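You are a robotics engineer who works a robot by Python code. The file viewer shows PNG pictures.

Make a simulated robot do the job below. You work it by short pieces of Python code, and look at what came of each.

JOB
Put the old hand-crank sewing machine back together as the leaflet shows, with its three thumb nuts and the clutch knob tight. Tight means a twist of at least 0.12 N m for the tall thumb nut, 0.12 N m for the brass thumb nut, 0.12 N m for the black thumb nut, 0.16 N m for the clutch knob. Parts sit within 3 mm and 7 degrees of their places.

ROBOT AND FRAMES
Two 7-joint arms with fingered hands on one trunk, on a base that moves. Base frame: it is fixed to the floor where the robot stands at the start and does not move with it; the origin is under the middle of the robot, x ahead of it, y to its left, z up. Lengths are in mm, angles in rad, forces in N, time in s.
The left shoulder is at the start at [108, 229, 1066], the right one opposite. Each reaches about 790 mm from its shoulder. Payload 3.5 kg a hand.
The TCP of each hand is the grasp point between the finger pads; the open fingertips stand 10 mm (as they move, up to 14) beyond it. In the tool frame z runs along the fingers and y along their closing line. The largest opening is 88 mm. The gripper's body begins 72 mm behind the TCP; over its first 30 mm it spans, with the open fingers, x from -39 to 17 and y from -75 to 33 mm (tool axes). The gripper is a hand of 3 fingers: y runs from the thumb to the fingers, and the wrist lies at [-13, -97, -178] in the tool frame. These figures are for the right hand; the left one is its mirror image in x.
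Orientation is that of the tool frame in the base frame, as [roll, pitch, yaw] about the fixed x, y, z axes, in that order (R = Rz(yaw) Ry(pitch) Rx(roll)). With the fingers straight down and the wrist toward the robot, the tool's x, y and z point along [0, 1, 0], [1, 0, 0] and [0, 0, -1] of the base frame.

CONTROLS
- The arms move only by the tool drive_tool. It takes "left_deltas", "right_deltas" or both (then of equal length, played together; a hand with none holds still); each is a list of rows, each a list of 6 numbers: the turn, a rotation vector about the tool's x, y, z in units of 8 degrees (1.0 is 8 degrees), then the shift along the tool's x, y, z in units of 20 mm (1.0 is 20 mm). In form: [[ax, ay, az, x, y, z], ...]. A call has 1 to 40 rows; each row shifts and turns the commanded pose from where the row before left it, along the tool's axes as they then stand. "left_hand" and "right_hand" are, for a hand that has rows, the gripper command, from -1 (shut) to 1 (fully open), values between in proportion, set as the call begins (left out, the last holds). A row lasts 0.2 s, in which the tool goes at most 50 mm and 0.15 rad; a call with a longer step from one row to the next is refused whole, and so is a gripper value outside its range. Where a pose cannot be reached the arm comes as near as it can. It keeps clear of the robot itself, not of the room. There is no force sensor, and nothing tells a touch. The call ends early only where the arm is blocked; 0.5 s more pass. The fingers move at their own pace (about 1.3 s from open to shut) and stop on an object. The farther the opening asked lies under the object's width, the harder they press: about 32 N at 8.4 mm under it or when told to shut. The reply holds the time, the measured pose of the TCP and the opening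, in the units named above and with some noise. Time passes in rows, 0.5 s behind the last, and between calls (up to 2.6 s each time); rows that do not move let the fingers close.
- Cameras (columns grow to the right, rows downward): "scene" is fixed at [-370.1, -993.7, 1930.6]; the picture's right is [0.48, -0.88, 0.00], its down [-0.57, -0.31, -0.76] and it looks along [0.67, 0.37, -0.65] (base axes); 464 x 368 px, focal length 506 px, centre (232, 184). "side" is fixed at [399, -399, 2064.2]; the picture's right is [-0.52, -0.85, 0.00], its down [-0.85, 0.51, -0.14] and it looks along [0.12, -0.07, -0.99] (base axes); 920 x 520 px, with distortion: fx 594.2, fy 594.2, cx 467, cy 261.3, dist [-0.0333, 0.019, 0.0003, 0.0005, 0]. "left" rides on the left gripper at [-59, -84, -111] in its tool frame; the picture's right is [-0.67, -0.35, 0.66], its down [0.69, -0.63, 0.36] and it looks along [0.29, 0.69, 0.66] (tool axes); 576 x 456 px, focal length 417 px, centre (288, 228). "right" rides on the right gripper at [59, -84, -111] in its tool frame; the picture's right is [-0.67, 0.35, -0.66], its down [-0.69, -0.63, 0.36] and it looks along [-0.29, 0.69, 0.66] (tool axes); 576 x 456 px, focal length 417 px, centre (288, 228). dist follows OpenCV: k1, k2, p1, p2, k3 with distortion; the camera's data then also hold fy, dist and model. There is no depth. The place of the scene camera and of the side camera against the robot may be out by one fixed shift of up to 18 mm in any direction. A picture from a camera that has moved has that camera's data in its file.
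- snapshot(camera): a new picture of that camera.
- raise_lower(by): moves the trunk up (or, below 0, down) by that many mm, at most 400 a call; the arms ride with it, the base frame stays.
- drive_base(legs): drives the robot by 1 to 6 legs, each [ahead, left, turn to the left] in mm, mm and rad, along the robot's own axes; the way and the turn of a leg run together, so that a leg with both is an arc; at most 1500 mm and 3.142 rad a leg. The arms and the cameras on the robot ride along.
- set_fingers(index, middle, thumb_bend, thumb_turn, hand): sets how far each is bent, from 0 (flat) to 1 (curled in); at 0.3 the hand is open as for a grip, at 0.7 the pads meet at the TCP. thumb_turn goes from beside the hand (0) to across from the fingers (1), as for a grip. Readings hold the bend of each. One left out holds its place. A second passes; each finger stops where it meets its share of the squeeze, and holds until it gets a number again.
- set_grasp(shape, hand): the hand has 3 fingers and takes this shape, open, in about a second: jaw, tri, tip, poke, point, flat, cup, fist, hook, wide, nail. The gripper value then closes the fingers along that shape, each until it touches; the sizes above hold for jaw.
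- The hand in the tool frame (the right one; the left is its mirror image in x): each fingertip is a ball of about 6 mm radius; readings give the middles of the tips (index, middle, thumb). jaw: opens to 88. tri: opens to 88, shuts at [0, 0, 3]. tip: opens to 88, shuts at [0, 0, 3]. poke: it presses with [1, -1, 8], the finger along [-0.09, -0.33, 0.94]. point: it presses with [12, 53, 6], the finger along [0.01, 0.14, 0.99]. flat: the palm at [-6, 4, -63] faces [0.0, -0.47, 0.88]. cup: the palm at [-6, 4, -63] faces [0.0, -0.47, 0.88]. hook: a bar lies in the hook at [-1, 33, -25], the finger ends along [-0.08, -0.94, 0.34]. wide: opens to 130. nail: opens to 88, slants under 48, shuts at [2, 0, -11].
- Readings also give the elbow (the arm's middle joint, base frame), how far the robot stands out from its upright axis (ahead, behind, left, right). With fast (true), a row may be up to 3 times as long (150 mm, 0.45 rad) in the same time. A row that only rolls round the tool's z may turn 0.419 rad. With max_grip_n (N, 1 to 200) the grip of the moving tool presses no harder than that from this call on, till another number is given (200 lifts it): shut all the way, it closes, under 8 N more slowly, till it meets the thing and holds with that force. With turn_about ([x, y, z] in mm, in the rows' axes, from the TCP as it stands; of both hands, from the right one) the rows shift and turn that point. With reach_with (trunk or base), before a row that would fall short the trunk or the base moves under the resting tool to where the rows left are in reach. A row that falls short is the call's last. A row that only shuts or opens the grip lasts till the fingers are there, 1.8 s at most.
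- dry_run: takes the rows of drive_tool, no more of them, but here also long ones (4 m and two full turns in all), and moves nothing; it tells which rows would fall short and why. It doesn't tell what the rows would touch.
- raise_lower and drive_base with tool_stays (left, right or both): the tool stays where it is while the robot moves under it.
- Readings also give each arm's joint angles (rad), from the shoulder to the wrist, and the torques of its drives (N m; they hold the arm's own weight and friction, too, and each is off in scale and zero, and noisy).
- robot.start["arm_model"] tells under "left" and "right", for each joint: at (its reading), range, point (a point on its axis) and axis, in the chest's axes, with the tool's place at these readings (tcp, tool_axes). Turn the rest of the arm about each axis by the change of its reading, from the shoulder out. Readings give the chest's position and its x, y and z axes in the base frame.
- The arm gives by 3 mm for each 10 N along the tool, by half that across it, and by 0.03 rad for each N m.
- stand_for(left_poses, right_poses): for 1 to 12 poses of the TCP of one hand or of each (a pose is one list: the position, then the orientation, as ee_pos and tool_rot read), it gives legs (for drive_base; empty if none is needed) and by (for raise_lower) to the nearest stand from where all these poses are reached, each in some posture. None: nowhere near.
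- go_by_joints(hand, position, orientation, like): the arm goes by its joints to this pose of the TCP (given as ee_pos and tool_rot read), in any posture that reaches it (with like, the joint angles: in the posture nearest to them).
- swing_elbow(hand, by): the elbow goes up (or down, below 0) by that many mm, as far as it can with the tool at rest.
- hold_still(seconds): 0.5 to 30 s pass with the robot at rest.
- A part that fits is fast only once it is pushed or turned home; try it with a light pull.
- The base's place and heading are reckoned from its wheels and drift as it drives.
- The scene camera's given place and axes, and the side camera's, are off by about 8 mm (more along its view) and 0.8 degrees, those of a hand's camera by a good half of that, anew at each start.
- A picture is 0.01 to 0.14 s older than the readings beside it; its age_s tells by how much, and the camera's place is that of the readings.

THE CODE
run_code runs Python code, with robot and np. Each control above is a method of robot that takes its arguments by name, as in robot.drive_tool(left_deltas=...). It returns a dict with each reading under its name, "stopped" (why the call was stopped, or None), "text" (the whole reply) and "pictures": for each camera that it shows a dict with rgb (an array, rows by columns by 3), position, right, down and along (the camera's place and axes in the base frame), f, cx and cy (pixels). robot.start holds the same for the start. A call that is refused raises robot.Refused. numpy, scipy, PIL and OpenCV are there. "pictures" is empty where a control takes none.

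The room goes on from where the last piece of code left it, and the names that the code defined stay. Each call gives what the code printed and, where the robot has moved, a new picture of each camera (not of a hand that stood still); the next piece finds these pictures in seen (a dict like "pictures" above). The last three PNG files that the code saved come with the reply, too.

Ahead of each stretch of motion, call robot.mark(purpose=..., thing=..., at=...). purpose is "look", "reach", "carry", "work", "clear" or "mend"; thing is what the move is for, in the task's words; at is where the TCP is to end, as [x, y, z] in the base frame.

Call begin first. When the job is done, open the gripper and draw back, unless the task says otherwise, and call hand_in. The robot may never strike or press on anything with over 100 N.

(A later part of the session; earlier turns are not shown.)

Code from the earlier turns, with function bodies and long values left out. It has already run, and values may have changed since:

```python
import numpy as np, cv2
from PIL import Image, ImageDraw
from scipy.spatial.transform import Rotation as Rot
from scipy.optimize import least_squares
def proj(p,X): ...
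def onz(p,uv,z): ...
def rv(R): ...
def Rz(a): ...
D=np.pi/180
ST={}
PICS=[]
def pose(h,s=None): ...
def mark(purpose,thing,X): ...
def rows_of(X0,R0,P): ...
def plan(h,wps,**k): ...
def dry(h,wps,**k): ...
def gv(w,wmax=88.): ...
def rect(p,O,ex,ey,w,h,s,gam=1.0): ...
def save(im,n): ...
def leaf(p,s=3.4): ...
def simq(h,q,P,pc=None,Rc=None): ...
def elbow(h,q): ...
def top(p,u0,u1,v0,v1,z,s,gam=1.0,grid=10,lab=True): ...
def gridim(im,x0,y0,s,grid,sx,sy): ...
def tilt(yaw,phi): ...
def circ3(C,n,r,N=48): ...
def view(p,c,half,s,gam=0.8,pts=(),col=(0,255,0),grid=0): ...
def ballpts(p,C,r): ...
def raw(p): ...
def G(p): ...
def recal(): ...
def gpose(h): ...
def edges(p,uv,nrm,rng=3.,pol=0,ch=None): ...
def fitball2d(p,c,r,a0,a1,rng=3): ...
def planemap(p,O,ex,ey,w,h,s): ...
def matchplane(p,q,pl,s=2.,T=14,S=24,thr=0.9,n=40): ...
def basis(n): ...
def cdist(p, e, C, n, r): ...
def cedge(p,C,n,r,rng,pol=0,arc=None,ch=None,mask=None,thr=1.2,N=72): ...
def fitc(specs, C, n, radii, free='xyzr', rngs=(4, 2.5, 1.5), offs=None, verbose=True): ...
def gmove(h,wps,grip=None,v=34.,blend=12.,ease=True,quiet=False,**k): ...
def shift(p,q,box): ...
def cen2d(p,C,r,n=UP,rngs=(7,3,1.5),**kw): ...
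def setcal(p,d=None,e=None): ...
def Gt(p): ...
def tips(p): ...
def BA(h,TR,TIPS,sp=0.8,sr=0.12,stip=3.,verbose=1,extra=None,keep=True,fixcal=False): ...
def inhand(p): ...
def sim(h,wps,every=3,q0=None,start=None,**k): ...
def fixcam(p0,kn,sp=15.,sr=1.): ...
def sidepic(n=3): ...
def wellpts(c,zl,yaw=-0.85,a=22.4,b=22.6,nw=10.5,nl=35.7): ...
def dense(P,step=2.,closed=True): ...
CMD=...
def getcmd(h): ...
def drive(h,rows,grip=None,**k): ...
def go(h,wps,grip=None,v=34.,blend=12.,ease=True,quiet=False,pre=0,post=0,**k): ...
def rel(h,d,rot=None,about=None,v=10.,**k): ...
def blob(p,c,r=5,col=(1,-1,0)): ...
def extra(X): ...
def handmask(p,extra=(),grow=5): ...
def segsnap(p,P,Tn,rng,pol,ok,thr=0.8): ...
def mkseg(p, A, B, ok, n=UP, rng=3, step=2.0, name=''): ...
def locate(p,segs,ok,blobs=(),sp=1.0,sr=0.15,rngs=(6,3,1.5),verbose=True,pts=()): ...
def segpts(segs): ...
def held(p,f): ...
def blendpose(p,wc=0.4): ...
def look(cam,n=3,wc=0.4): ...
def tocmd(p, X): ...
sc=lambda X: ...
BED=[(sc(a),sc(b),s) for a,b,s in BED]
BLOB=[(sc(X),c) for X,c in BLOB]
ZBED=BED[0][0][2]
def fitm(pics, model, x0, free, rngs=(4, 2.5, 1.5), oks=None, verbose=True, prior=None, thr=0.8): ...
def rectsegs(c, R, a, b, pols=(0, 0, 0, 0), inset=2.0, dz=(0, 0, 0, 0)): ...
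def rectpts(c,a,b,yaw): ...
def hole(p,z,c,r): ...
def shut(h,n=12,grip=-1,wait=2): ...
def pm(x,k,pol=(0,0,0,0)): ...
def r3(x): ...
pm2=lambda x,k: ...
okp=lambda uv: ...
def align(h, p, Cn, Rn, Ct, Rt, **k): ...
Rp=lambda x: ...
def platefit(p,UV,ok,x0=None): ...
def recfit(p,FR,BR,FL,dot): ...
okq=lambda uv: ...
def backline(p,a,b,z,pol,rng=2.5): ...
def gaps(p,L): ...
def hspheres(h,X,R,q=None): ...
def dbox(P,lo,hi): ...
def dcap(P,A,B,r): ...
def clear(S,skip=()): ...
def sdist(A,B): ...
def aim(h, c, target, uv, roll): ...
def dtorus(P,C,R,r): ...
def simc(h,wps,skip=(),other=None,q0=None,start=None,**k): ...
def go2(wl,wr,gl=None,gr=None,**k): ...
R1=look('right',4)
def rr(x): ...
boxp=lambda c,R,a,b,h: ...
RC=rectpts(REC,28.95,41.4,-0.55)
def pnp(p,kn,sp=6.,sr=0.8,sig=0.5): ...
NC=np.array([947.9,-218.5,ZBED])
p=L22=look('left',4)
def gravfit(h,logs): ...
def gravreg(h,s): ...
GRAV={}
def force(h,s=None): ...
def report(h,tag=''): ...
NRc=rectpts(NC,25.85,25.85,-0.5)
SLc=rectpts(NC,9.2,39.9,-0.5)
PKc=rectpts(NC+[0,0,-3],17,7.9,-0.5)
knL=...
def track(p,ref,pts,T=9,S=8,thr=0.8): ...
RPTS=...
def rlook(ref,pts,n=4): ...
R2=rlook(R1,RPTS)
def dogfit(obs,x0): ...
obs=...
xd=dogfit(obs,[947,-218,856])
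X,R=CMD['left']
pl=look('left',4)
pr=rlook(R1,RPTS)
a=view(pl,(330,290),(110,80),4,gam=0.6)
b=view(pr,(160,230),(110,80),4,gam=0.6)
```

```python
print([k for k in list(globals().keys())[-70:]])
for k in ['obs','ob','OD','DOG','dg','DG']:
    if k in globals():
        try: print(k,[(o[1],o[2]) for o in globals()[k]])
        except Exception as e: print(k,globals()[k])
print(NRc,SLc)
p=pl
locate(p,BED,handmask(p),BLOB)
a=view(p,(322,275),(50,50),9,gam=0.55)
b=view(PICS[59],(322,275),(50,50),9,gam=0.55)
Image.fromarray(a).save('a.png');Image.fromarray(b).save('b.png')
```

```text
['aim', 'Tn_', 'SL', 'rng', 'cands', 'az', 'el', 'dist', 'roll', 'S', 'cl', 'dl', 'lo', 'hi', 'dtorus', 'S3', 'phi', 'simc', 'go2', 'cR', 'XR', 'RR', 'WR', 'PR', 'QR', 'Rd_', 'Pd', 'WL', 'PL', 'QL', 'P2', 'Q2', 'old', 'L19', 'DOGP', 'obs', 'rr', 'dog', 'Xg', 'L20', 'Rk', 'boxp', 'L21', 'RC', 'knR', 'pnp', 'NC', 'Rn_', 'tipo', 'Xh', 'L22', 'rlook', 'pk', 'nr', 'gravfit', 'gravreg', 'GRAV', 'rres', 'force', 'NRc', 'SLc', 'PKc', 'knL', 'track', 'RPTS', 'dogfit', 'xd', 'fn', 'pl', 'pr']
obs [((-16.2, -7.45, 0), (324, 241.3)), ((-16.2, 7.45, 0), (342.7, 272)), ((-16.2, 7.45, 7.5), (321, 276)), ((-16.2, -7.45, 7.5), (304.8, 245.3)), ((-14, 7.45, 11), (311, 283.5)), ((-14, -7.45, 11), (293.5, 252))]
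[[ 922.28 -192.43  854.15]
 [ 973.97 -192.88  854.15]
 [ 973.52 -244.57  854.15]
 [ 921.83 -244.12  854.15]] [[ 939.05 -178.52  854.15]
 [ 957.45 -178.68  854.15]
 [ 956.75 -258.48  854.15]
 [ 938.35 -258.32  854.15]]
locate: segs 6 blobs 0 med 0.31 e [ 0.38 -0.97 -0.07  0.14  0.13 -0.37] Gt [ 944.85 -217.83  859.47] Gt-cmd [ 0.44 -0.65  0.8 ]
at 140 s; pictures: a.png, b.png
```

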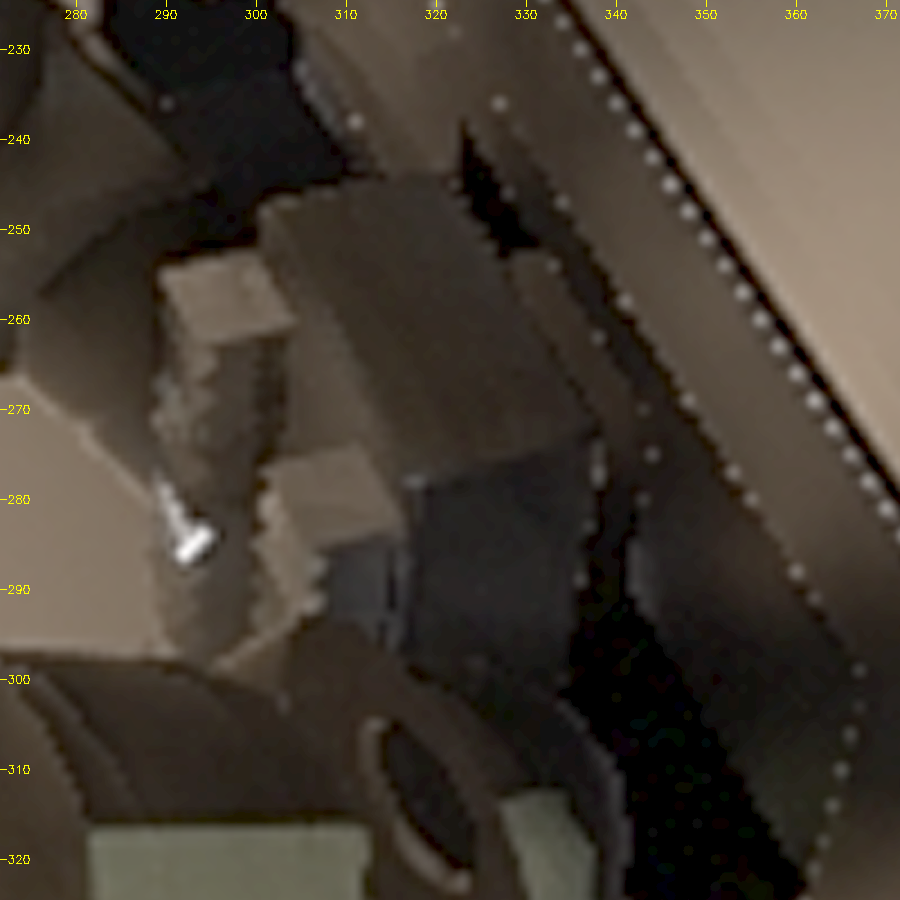

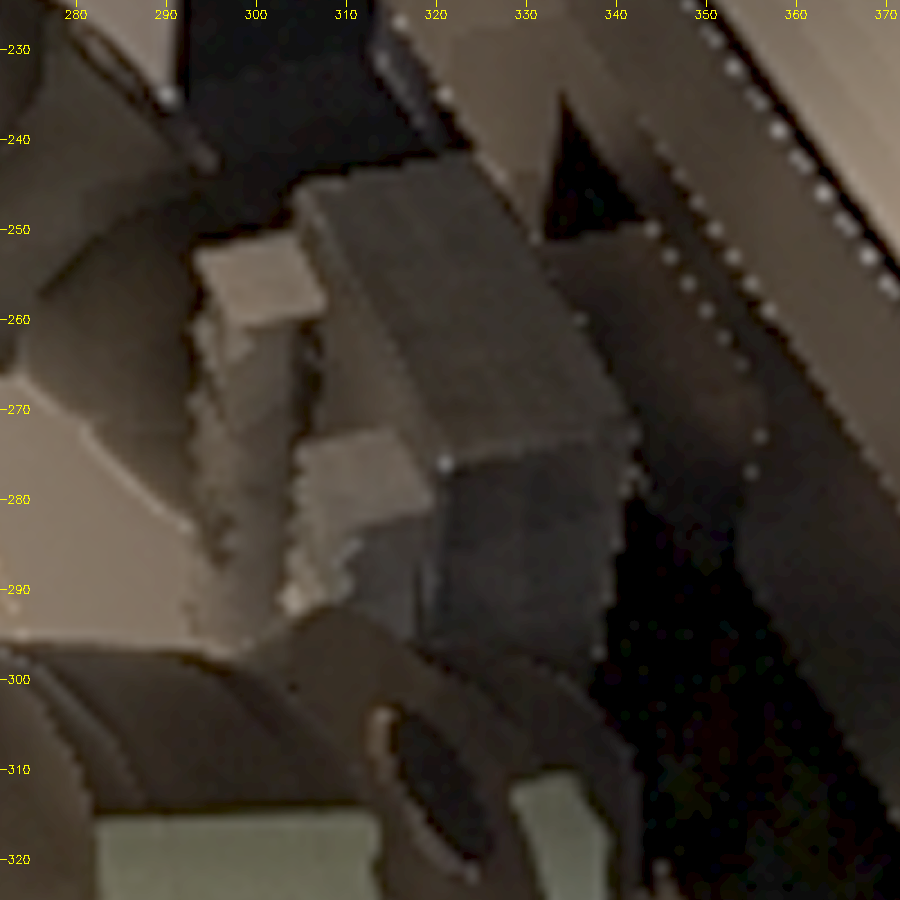

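```python
p=pl
print(knL)
ob=[(p,(-16.2,-7.45,0),(321,243.5)),(p,(-16.2,7.45,0),(338.5,272.5)),(p,(-16.2,7.45,7.5),(317.5,278)),(p,(-16.2,-7.45,7.5),(300.3,247.5)),(p,(-14,7.45,11),(307,285.5)),(p,(-14,-7.45,11),(289.3,254.5))]
x=dogfit(ob,xd[:3]+[-1,1,-4])
def dogw(x): 
    B=np.array([(-16.2,7.45,0),(16.2,7.45,0),(16.2,-7.45,0),(-16.2,-7.45,0)]);return x[:3]+B@Rp(x).T
a=view(p,(335,285),(80,110),4.5,gam=0.55,pts=[dense(PKc,2),dense(dogw(x),2),dense(NRc,2),dense(SLc,2)])
b=view(pr,(175,225),(55,50),9,gam=0.55,pts=[dense(PKc,2),dense(dogw(x),2),dense(NRc,2),dense(SLc,2)])
Image.fromarray(a).save('a.png');Image.fromarray(b).save('b.png')
```

```text
[(array([ 857.05, -175.37,  854.15]), (525.5, 84.8)), (array([ 914.95, -175.93,  854.15]), (420.7, 326)), (array([ 914.15, -258.73,  854.15]), (294.3, 149)), (array([ 957.45, -178.68,  854.15]), (382.3, 402.8)), (array([ 939.05, -178.52,  854.15]), (394.8, 372)), (array([ 973.97, -192.88,  854.15]), (353.3, 390)), (array([ 922.28, -192.43,  854.15]), (381.5, 297.5)), (array([ 930.83, -226.25,  851.15]), (334.5, 235)), (array([ 930.97, -210.45,  851.15]), (357, 269)), (array([ 921.83, -244.12,  854.15]), (308.7, 186.5)), (array([ 938.35, -258.32,  854.15]), (292.5, 201))]
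[ 947.29 -218.57  852.41    0.27   -0.98    1.46] [-0.6 -0.3  0.5  0.2 -0.   0.  -0.1  0.2 -0.3 -0.2  1.   0. ]
at 140 s; pictures: a.png, b.png
```

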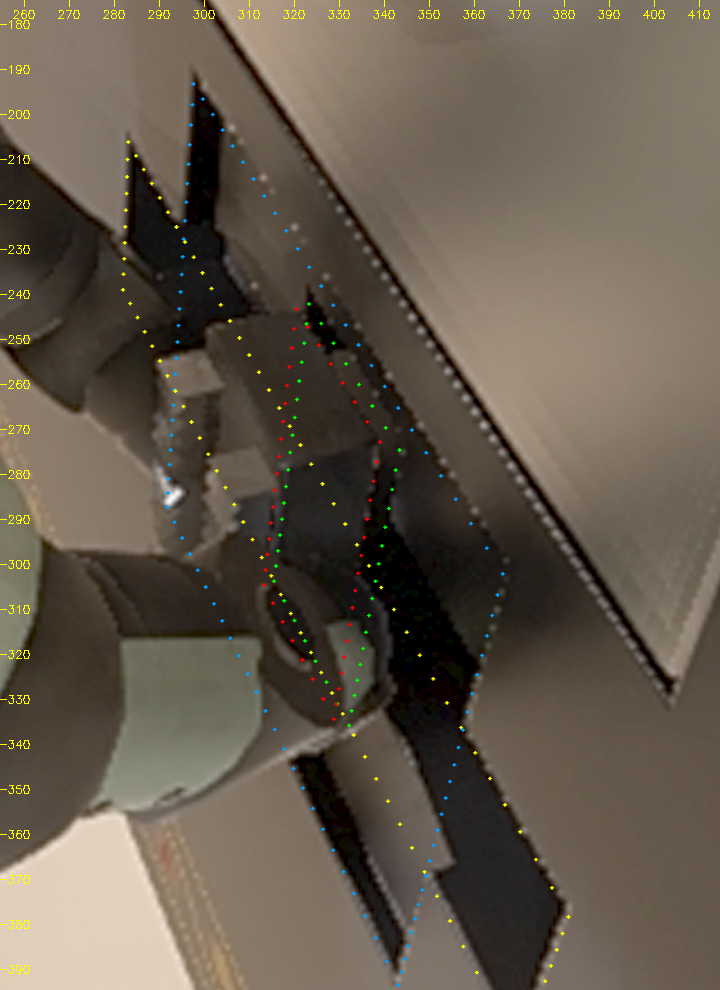

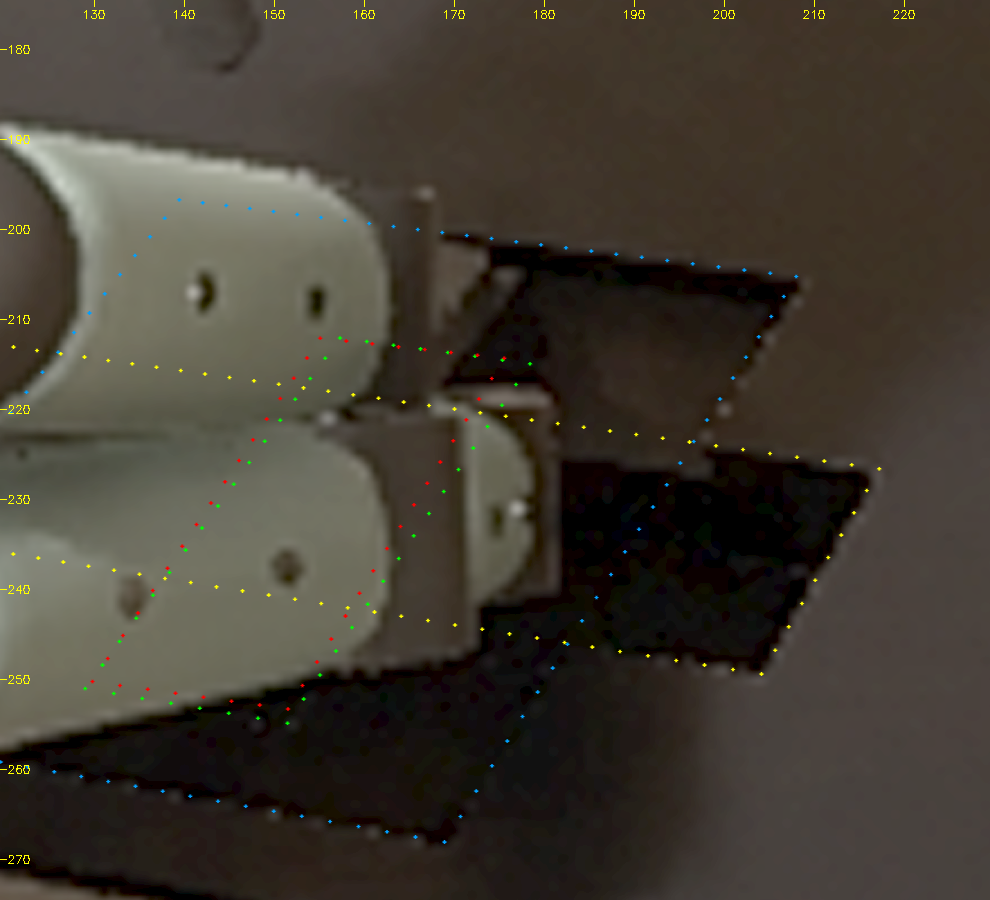

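```python
p=pl
kn=[(knL[1][0],(404.3,330.5)),(NRc[3],(297.6,190)),(SLc[3],(283,204)),(PKc[3],(323,238)),(PKc[0],(344.5,273)),(NRc[0],(367.7,300)),(NRc[1],(343.5,393)),(SLc[0],(381,376.5)),(knL[0][0],(494,94.5)),(knL[2][0],(285.3,152.5))]
pnp(p,kn,sp=1.5,sr=0.3)
print(Gt(p)[0]-CMD['left'][0])
x=dogfit(ob,xd[:3]+[-1,1,-4])
x=dogfit(ob+[(pr,(16.2,-7.45,7.5),(178.8,204.5)),(pr,(14,-7.45,11),(174,202.5))],xd[:3]+[-1,1,-4])
print(onz(p,(321,243.5),851.15),onz(p,(338.5,272.5),851.15),onz(pr,(178.8,204.5),858.65),onz(pr,(174,202.5),862.15))
print(tips(p))
```

```text
e [ 0.9  -0.14 -0.01  0.07  0.38 -0.33] [[0.3, 1.7], [0.3, 1.4], [0.6, 0.5], [0.5, 2.2], [-1.0, -0.5], [-1.5, -0.4], [-0.2, -1.2], [-0.2, -0.4], [0.3, -0.1], [-0.6, -0.1]]
[ 1.   -0.36  0.99]
[ 947.84 -218.29  852.61    0.07   -1.06    1.37] [-0.6 -0.3  0.5  0.2 -0.   0.  -0.1  0.2 -0.3 -0.2  1.   0. ]
[ 950.27 -220.93  851.43   -0.5    -0.67   -0.23] [-1.  -0.3 -0.1  0.2  0.   0.1  0.   0.2  0.  -0.2  1.4 -0.1 -0.8 -0.1  0.5  0.2]
[ 933.82 -227.82  851.15] [ 933.99 -213.4   851.15] [ 966.82 -228.51  858.65] [ 964.69 -227.49  862.15]
[array([ 946.95, -228.86,  857.23]), array([ 917.08, -215.32,  900.44]), array([ 947.33, -207.86,  858.89])]
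at 140 s; pictures: none, as the robot has not moved
```

```python
X,R=CMD['left']
go('left',[(X+[0,0,3.5],R),(X+[-2.2,2.2,3.5],R),(X+[-2.2,2.2,-1],R)],v=2.5,blend=0.5)
pl=look('left',4);pr=rlook(R1,RPTS)
a=view(pl,(330,290),(110,80),4,gam=0.6);b=view(pr,(160,230),(110,80),4,gam=0.6)
Image.fromarray(a).save('a.png');Image.fromarray(b).save('b.png')
```

```text
left t 142.0 cmd [ 942.2 -215.   857.7] rd [-0.   0.2  1. ] G [0.  0.2 1.6] rot [-0.  -0.   0.1] w 12.8 F [-0.2  0.6  5.3] t567 [0.67 0.08 0.06]
     elb [ 822.  155. 1091.] q [ 1.46  0.44 -1.58  1.73  0.56 -0.92  0.61]
rlook n 12 de [ 0.8   0.51 -0.59 -0.07 -0.08 -0.  ] med 0.05
at 142 s; pictures: scene, left, side, a.png, b.png
```

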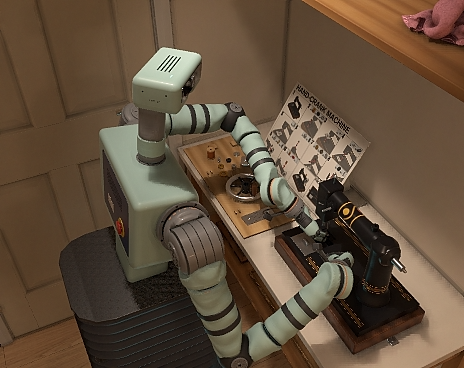

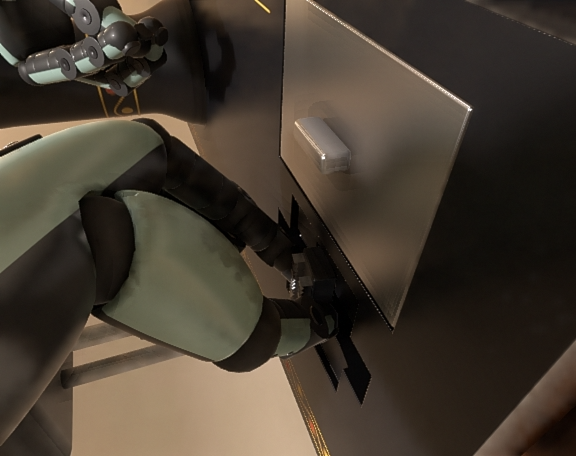

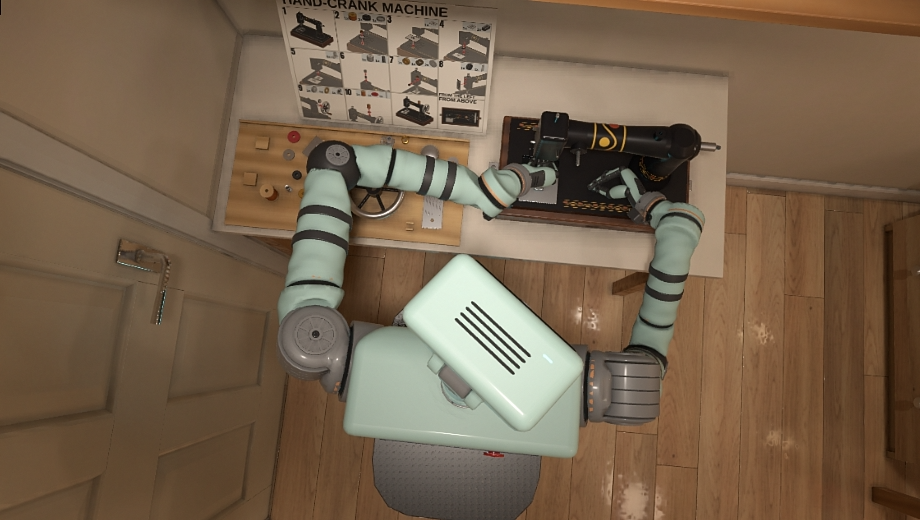

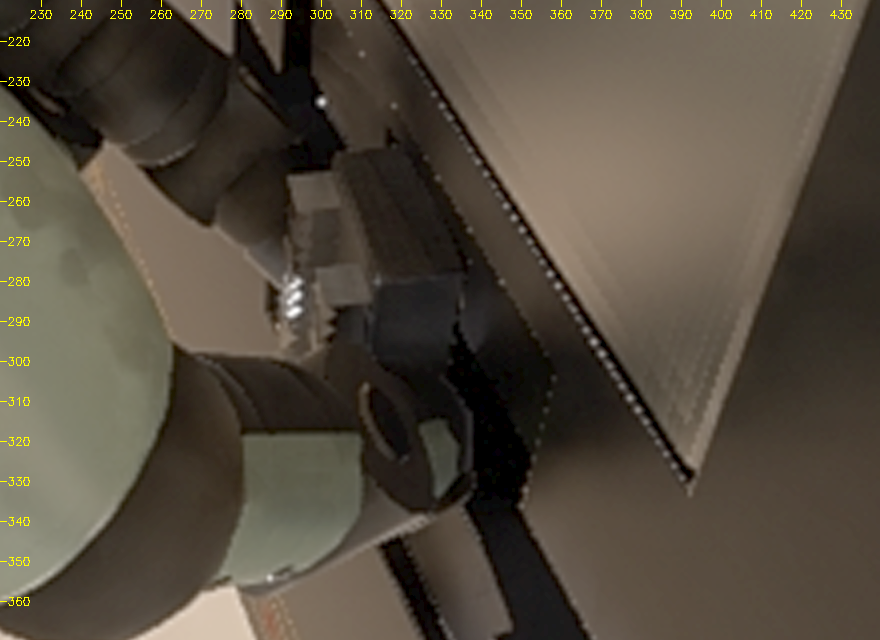

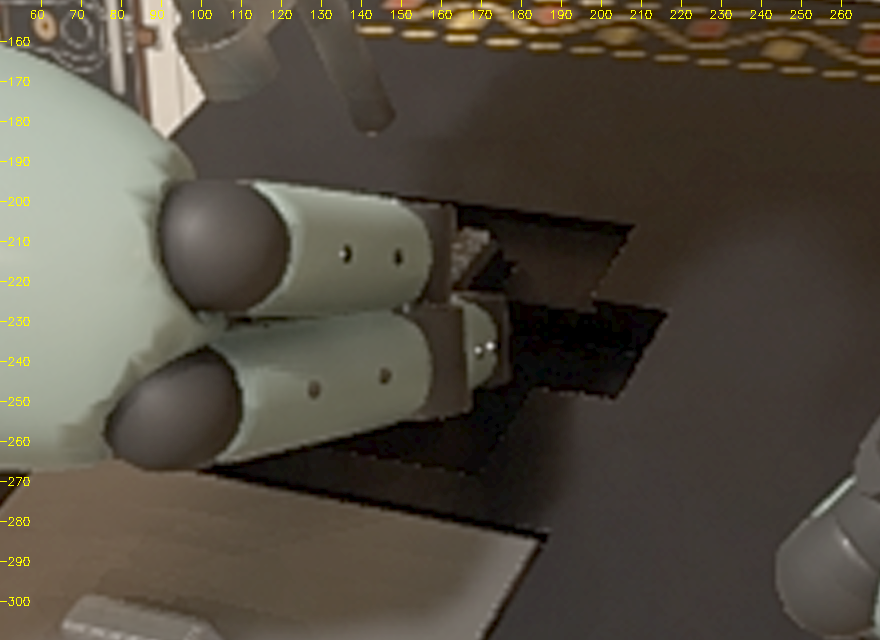

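```python
p=pl
a=view(p,(318,272),(45,45),10,gam=0.5)
b=view(pr,(170,215),(25,25),16,gam=0.55)
Image.fromarray(a).save('a.png');Image.fromarray(b).save('b.png')
c=view(p,(340,290),(75,115),4,gam=0.55)
Image.fromarray(c).save('c.png')
```

```text
at 142 s; pictures: a.png, b.png, c.png
```

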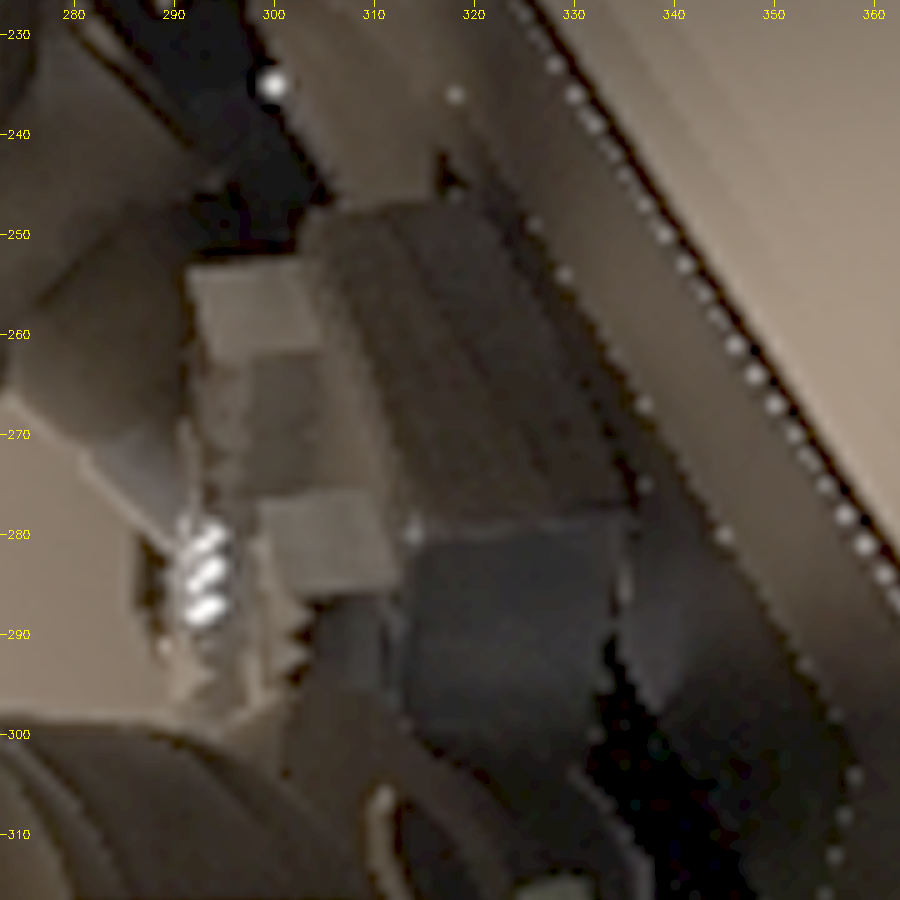

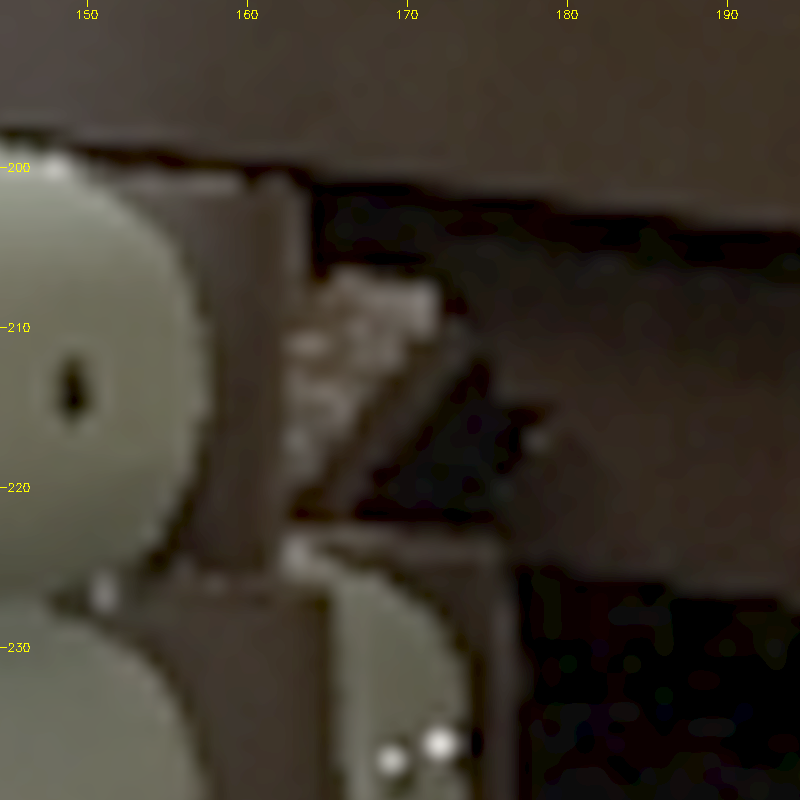

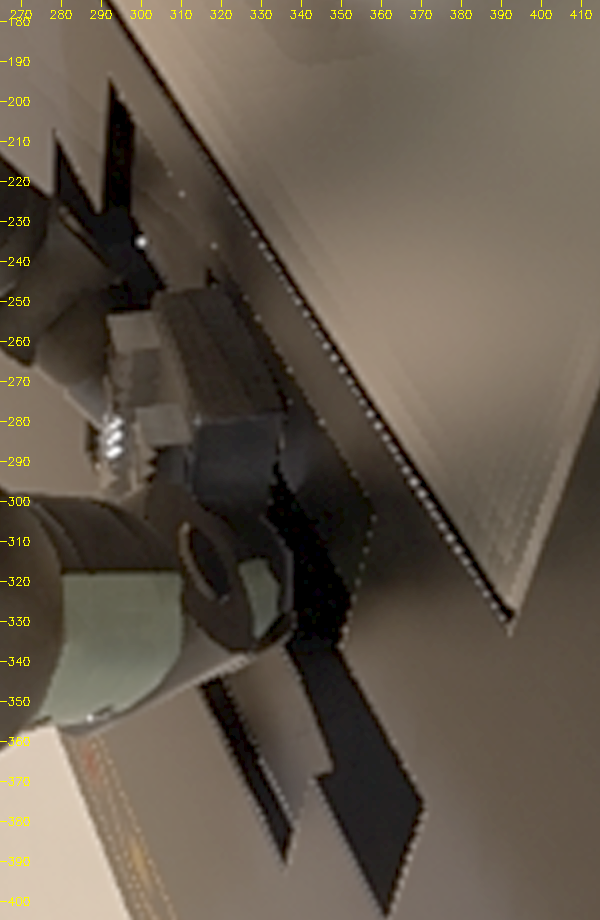

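```python
p=pl
kn=[(knL[1][0],(392.3,333)),(NRc[3],(292.3,193.5)),(SLc[3],(278.5,207)),(PKc[3],(317,241)),(NRc[0],(358.5,303.5)),(NRc[1],(336,391)),(SLc[0],(371,376.5)),(SLc[1],(361.5,404.3)),(knL[0][0],(472,108.5)),(knL[2][0],(280,156.5))]
pnp(p,kn,sp=1.5,sr=0.3)
print(Gt(p)[0]-CMD['left'][0])
ob=[(p,(-16.2,-7.45,0),(321,246)),(p,(-16.2,7.45,0),(336,277.5)),(p,(-16.2,7.45,7.5),(314,280)),(p,(-16.2,-7.45,7.5),(302.5,248)),(p,(-14,7.45,11),(302,286.5)),(p,(-14,-7.45,11),(291.3,253.3))]
x=dogfit(ob+[(pr,(16.2,-7.45,7.5),(175,210.5)),(pr,(14,-7.45,11),(171.8,207.5))],xd[:3]+[-1,1,-4])
print(dogw(x));print(PKc)
print(tips(p))
a=view(p,(318,272),(45,45),10,gam=0.5,pts=[dense(PKc,1),dense(dogw(x),1)])
Image.fromarray(a).save('a.png')
```

```text
e [ 0.55 -0.31  0.48  0.14  0.24 -0.14] [[0.4, 0.1], [0.1, 1.0], [0.3, -0.0], [0.1, 1.5], [-1.5, -2.4], [0.1, -0.2], [0.1, -1.0], [-0.4, 1.2], [0.1, 0.0], [-0.3, -0.3]]
[ 0.34 -0.16  0.77]
[ 948.   -218.35  850.77    6.27   -1.23   -2.47] [ 1.2 -0.8 -0.4 -0.2 -0.3  0.6 -0.7 -0.1  0.7 -0.1  0.3  0.2 -0.1 -1.3  0.   0.2]
[[ 932.14 -210.24  851.28]
 [ 964.5  -211.67  851.9 ]
 [ 963.87 -226.46  850.27]
 [ 931.51 -225.03  849.65]]
[[ 930.97 -210.45  851.15]
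 [ 964.97 -210.75  851.15]
 [ 964.83 -226.55  851.15]
 [ 930.83 -226.25  851.15]]
[array([ 944.11, -226.46,  856.02]), array([ 914.35, -212.99,  899.32]), array([ 945.13, -206.47,  857.37])]
at 142 s; pictures: a.png
```

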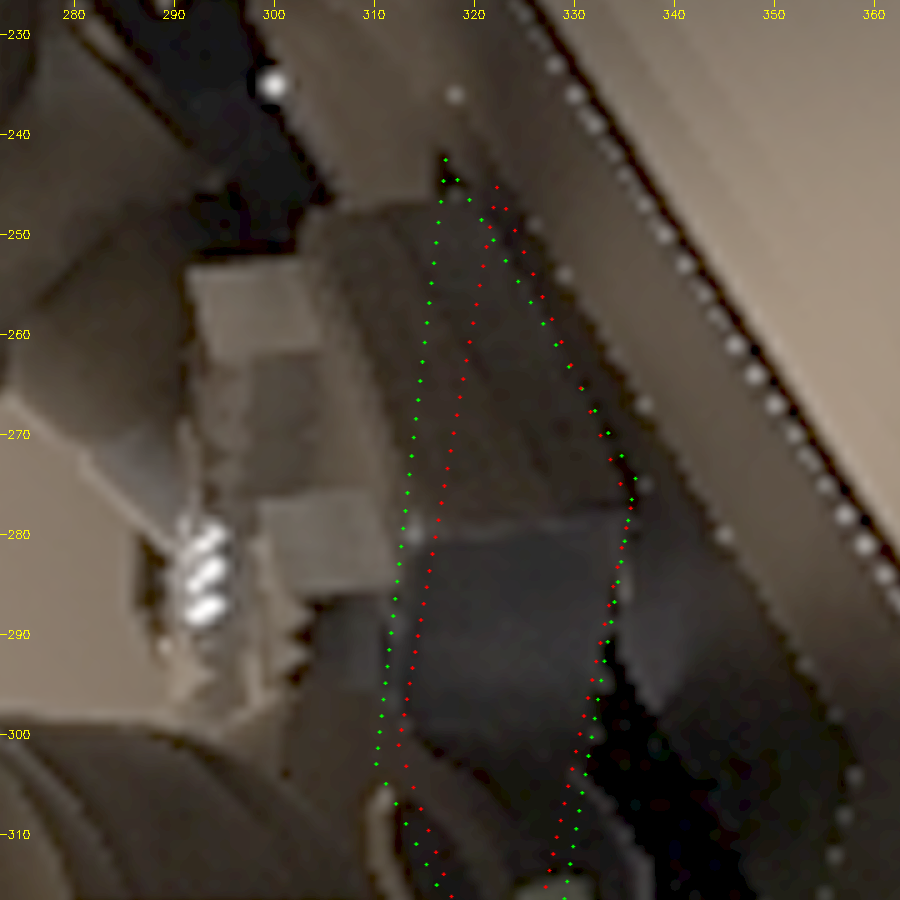

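```python
X,R=CMD['left'];R2_=Rz(1.0*D)@R
go('left',[(X+[0,0,2],R),(X+[0,-1.2,2],R2_),(X+[0,-1.2,-2],R2_)],v=2.0,blend=0.5)
pl=look('left',4);pr=rlook(R1,RPTS)
a=view(pl,(318,272),(45,45),10,gam=0.5);b=view(pr,(160,230),(110,80),4,gam=0.6)
Image.fromarray(a).save('a.png');Image.fromarray(b).save('b.png')
```

```text
left t 143.8 cmd [ 942.2 -216.2  855.7] rd [0.4 0.5 2.9] G [0.7 0.3 0.9] rot [ 0.2 -0.   0.2] w 14.0 F [ 4.6 -2.9  3.7] t567 [1.08 0.32 0.14]
     elb [ 826.  155. 1086.] q [ 1.45  0.43 -1.57  1.73  0.57 -0.95  0.62]
rlook n 10 de [ 1.11  0.48 -0.29 -0.06 -0.06  0.  ] med 0.05
at 144 s; pictures: scene, side, a.png, b.png
```

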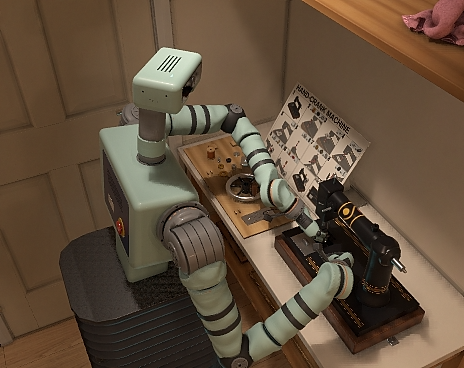

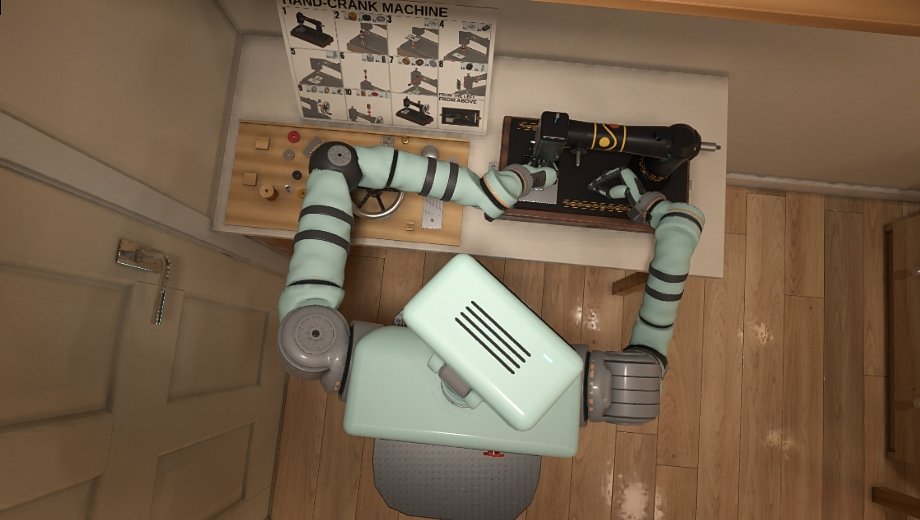

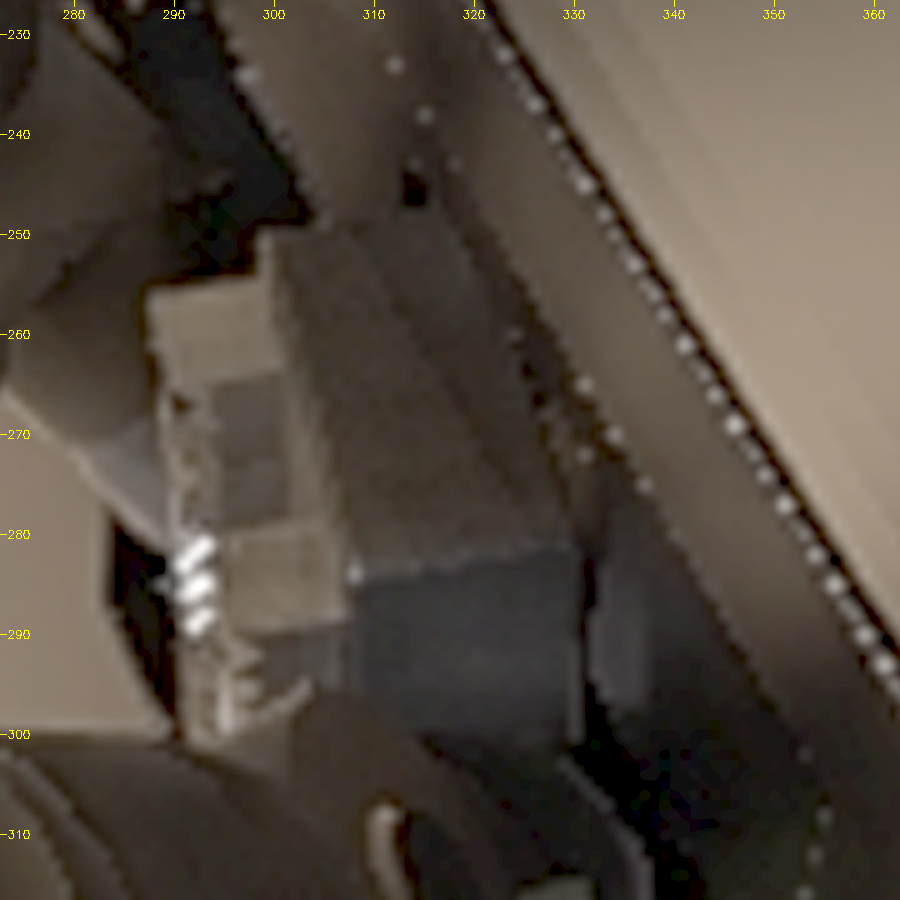

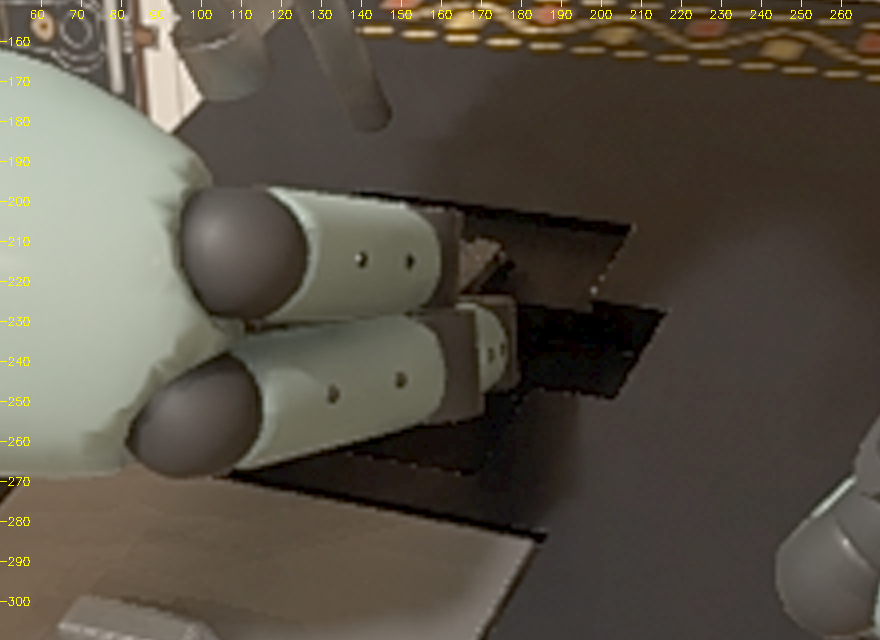

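```python
p=pl
def autopnp(p,ref,kn,sp=1.5,sr=0.3):
    out=[]
    a=cv2.cvtColor(ref['rgb'],cv2.COLOR_RGB2GRAY).astype(np.float32)**0.6
    k2=track(p,ref,[X for X,uv in kn],T=7,S=6,thr=0.7)
    print(len(k2));return pnp(p,k2,sp,sr)
Lref=PICS[pl['id']-2]
print(Lref['cam'],Lref['id'])
autopnp(p,Lref,kn)
print(Gt(p)[0]-CMD['left'][0])
ob=[(p,(-16.2,7.45,0),(331,280.7)),(p,(-16.2,7.45,7.5),(308,284)),(p,(-16.2,-7.45,7.5),(298.3,249.7)),(p,(-14,7.45,11),(295.5,290.5)),(p,(-14,-7.45,11),(287.3,255.5))]
def dogfit(obs,x0,sr=12):
    def rr(x):
        o=[]
        for q,k,uv in obs: o+=list((proj(q,x[:3]+Rp(x)@np.array(k))-uv)/0.5)
        return np.r_[o,(x[3:6]-[0,0,-0.5])/sr]
    f=least_squares(rr,np.r_[x0,0,0,0],loss='soft_l1');print(f.x,(f.fun[:-3]*0.5).round(1));return f.x
x=dogfit(ob+[(pr,(14,-7.45,11),(174.7,210.5))],xd[:3]+[-1,1,-4])
print(dogw(x));print(PKc)
print(tips(p),ST['left_fingertips'])
a=view(p,(318,272),(45,45),10,gam=0.5,pts=[dense(PKc,1),dense(dogw(x),1)])
b=view(pr,(170,215),(25,25),16,gam=0.55,pts=[dense(PKc,1),dense(dogw(x),1)])
Image.fromarray(a).save('a.png');Image.fromarray(b).save('b.png')
```

```text
left 63
10
e [ 0.45  0.24  0.06  0.06  0.16 -0.21] [[-0.1, -0.7], [-0.1, -0.4], [-0.2, 0.2], [3.3, 3.6], [1.9, 2.7], [-0.3, -0.2], [-0.1, -0.3], [-0.2, 0.4], [-0.0, 0.0], [-0.1, -0.3]]
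[0.69 0.46 1.26]
[ 947.91 -218.66  849.79    8.61    3.79   -4.33] [-0.7 -0.  -0.1  0.5 -0.4  0.   1.7 -0.2  0.7 -0.2 -0.1 -0.1]
[[ 932.38 -210.18  852.04]
 [ 964.62 -212.45  849.73]
 [ 963.43 -227.14  847.54]
 [ 931.19 -224.87  849.85]]
[[ 930.97 -210.45  851.15]
 [ 964.97 -210.75  851.15]
 [ 964.83 -226.55  851.15]
 [ 930.83 -226.25  851.15]]
[array([ 944.64, -227.  ,  854.45]), array([ 914.44, -215.92,  898.26]), array([ 945.97, -205.29,  856.51])] [[-0.5, 11.3, 2.9], [7.6, -0.2, -49.6], [2.0, -10.4, 2.5]]
at 144 s; pictures: a.png, b.png
```

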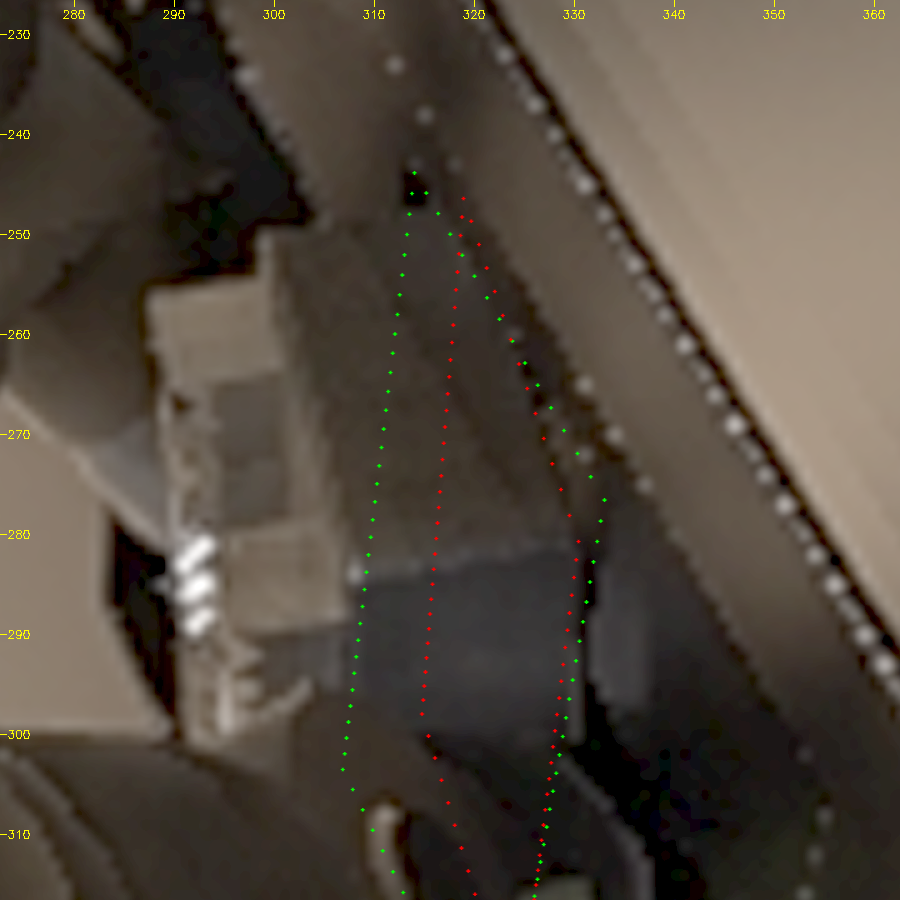

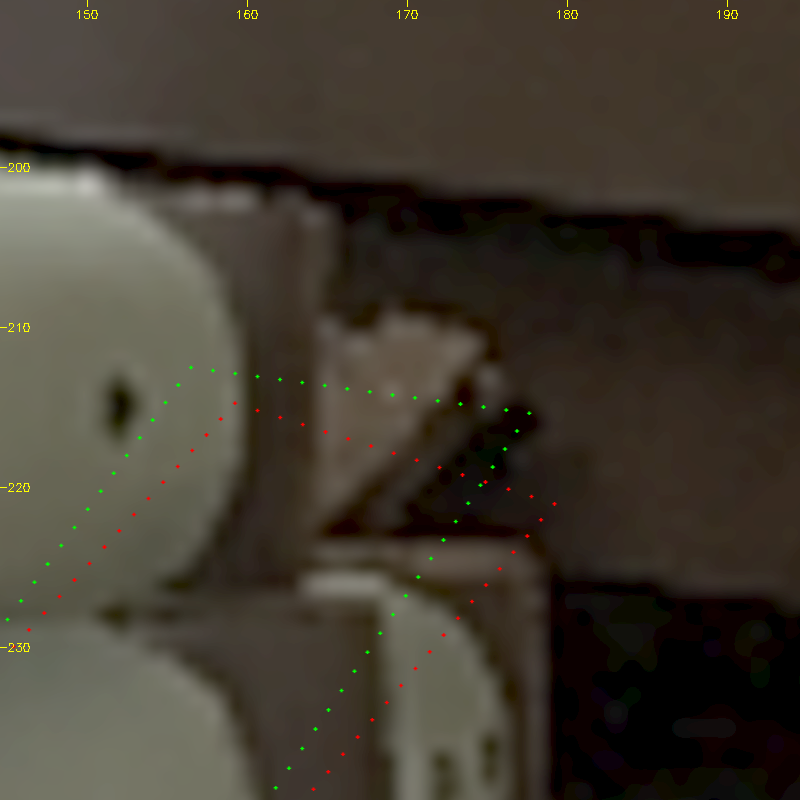

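```python
X,R=CMD['left'];Rd_=Rot.from_rotvec(np.array([-7,-1.5,3.5])*D).as_matrix()
C_=np.array([947.9,-218.6,850])-np.array([0.7,0.4,-1.5])
X2=C_+Rd_@(X-C_)
print(X2-X)
go('left',[(X+[0,0,2.],R),(X2+[0,-0.3,2.5],Rd_@R),(X2+[0.3,-0.3,1.0],Rd_@R)],v=10.0,blend=0.5)
Lref=pl
pl=look('left',4);pr=rlook(R1,RPTS)
a=view(pl,(318,272),(45,45),10,gam=0.5);b=view(pr,(170,215),(25,25),16,gam=0.55)
Image.fromarray(a).save('a.png');Image.fromarray(b).save('b.png')
```

```text
[-0.28  0.17 -0.49]
left t 145.4 cmd [ 942.2 -216.3  856.2] rd [-0.4 -0.3 -0.9] G [-0.2  1.2 -1.6] rot [ 0.4  0.1 -0. ] w 13.9 F [0.9 1.3 3.2] t567 [0.54 0.25 0.12]
     elb [ 813.  168. 1056.] q [ 1.33  0.44 -1.5   1.75  0.39 -0.97  0.72]
rlook n 13 de [ 0.9   0.38 -0.31 -0.06  0.03  0.03] med 0.04
at 145 s; pictures: scene, left, side, a.png, b.png
```

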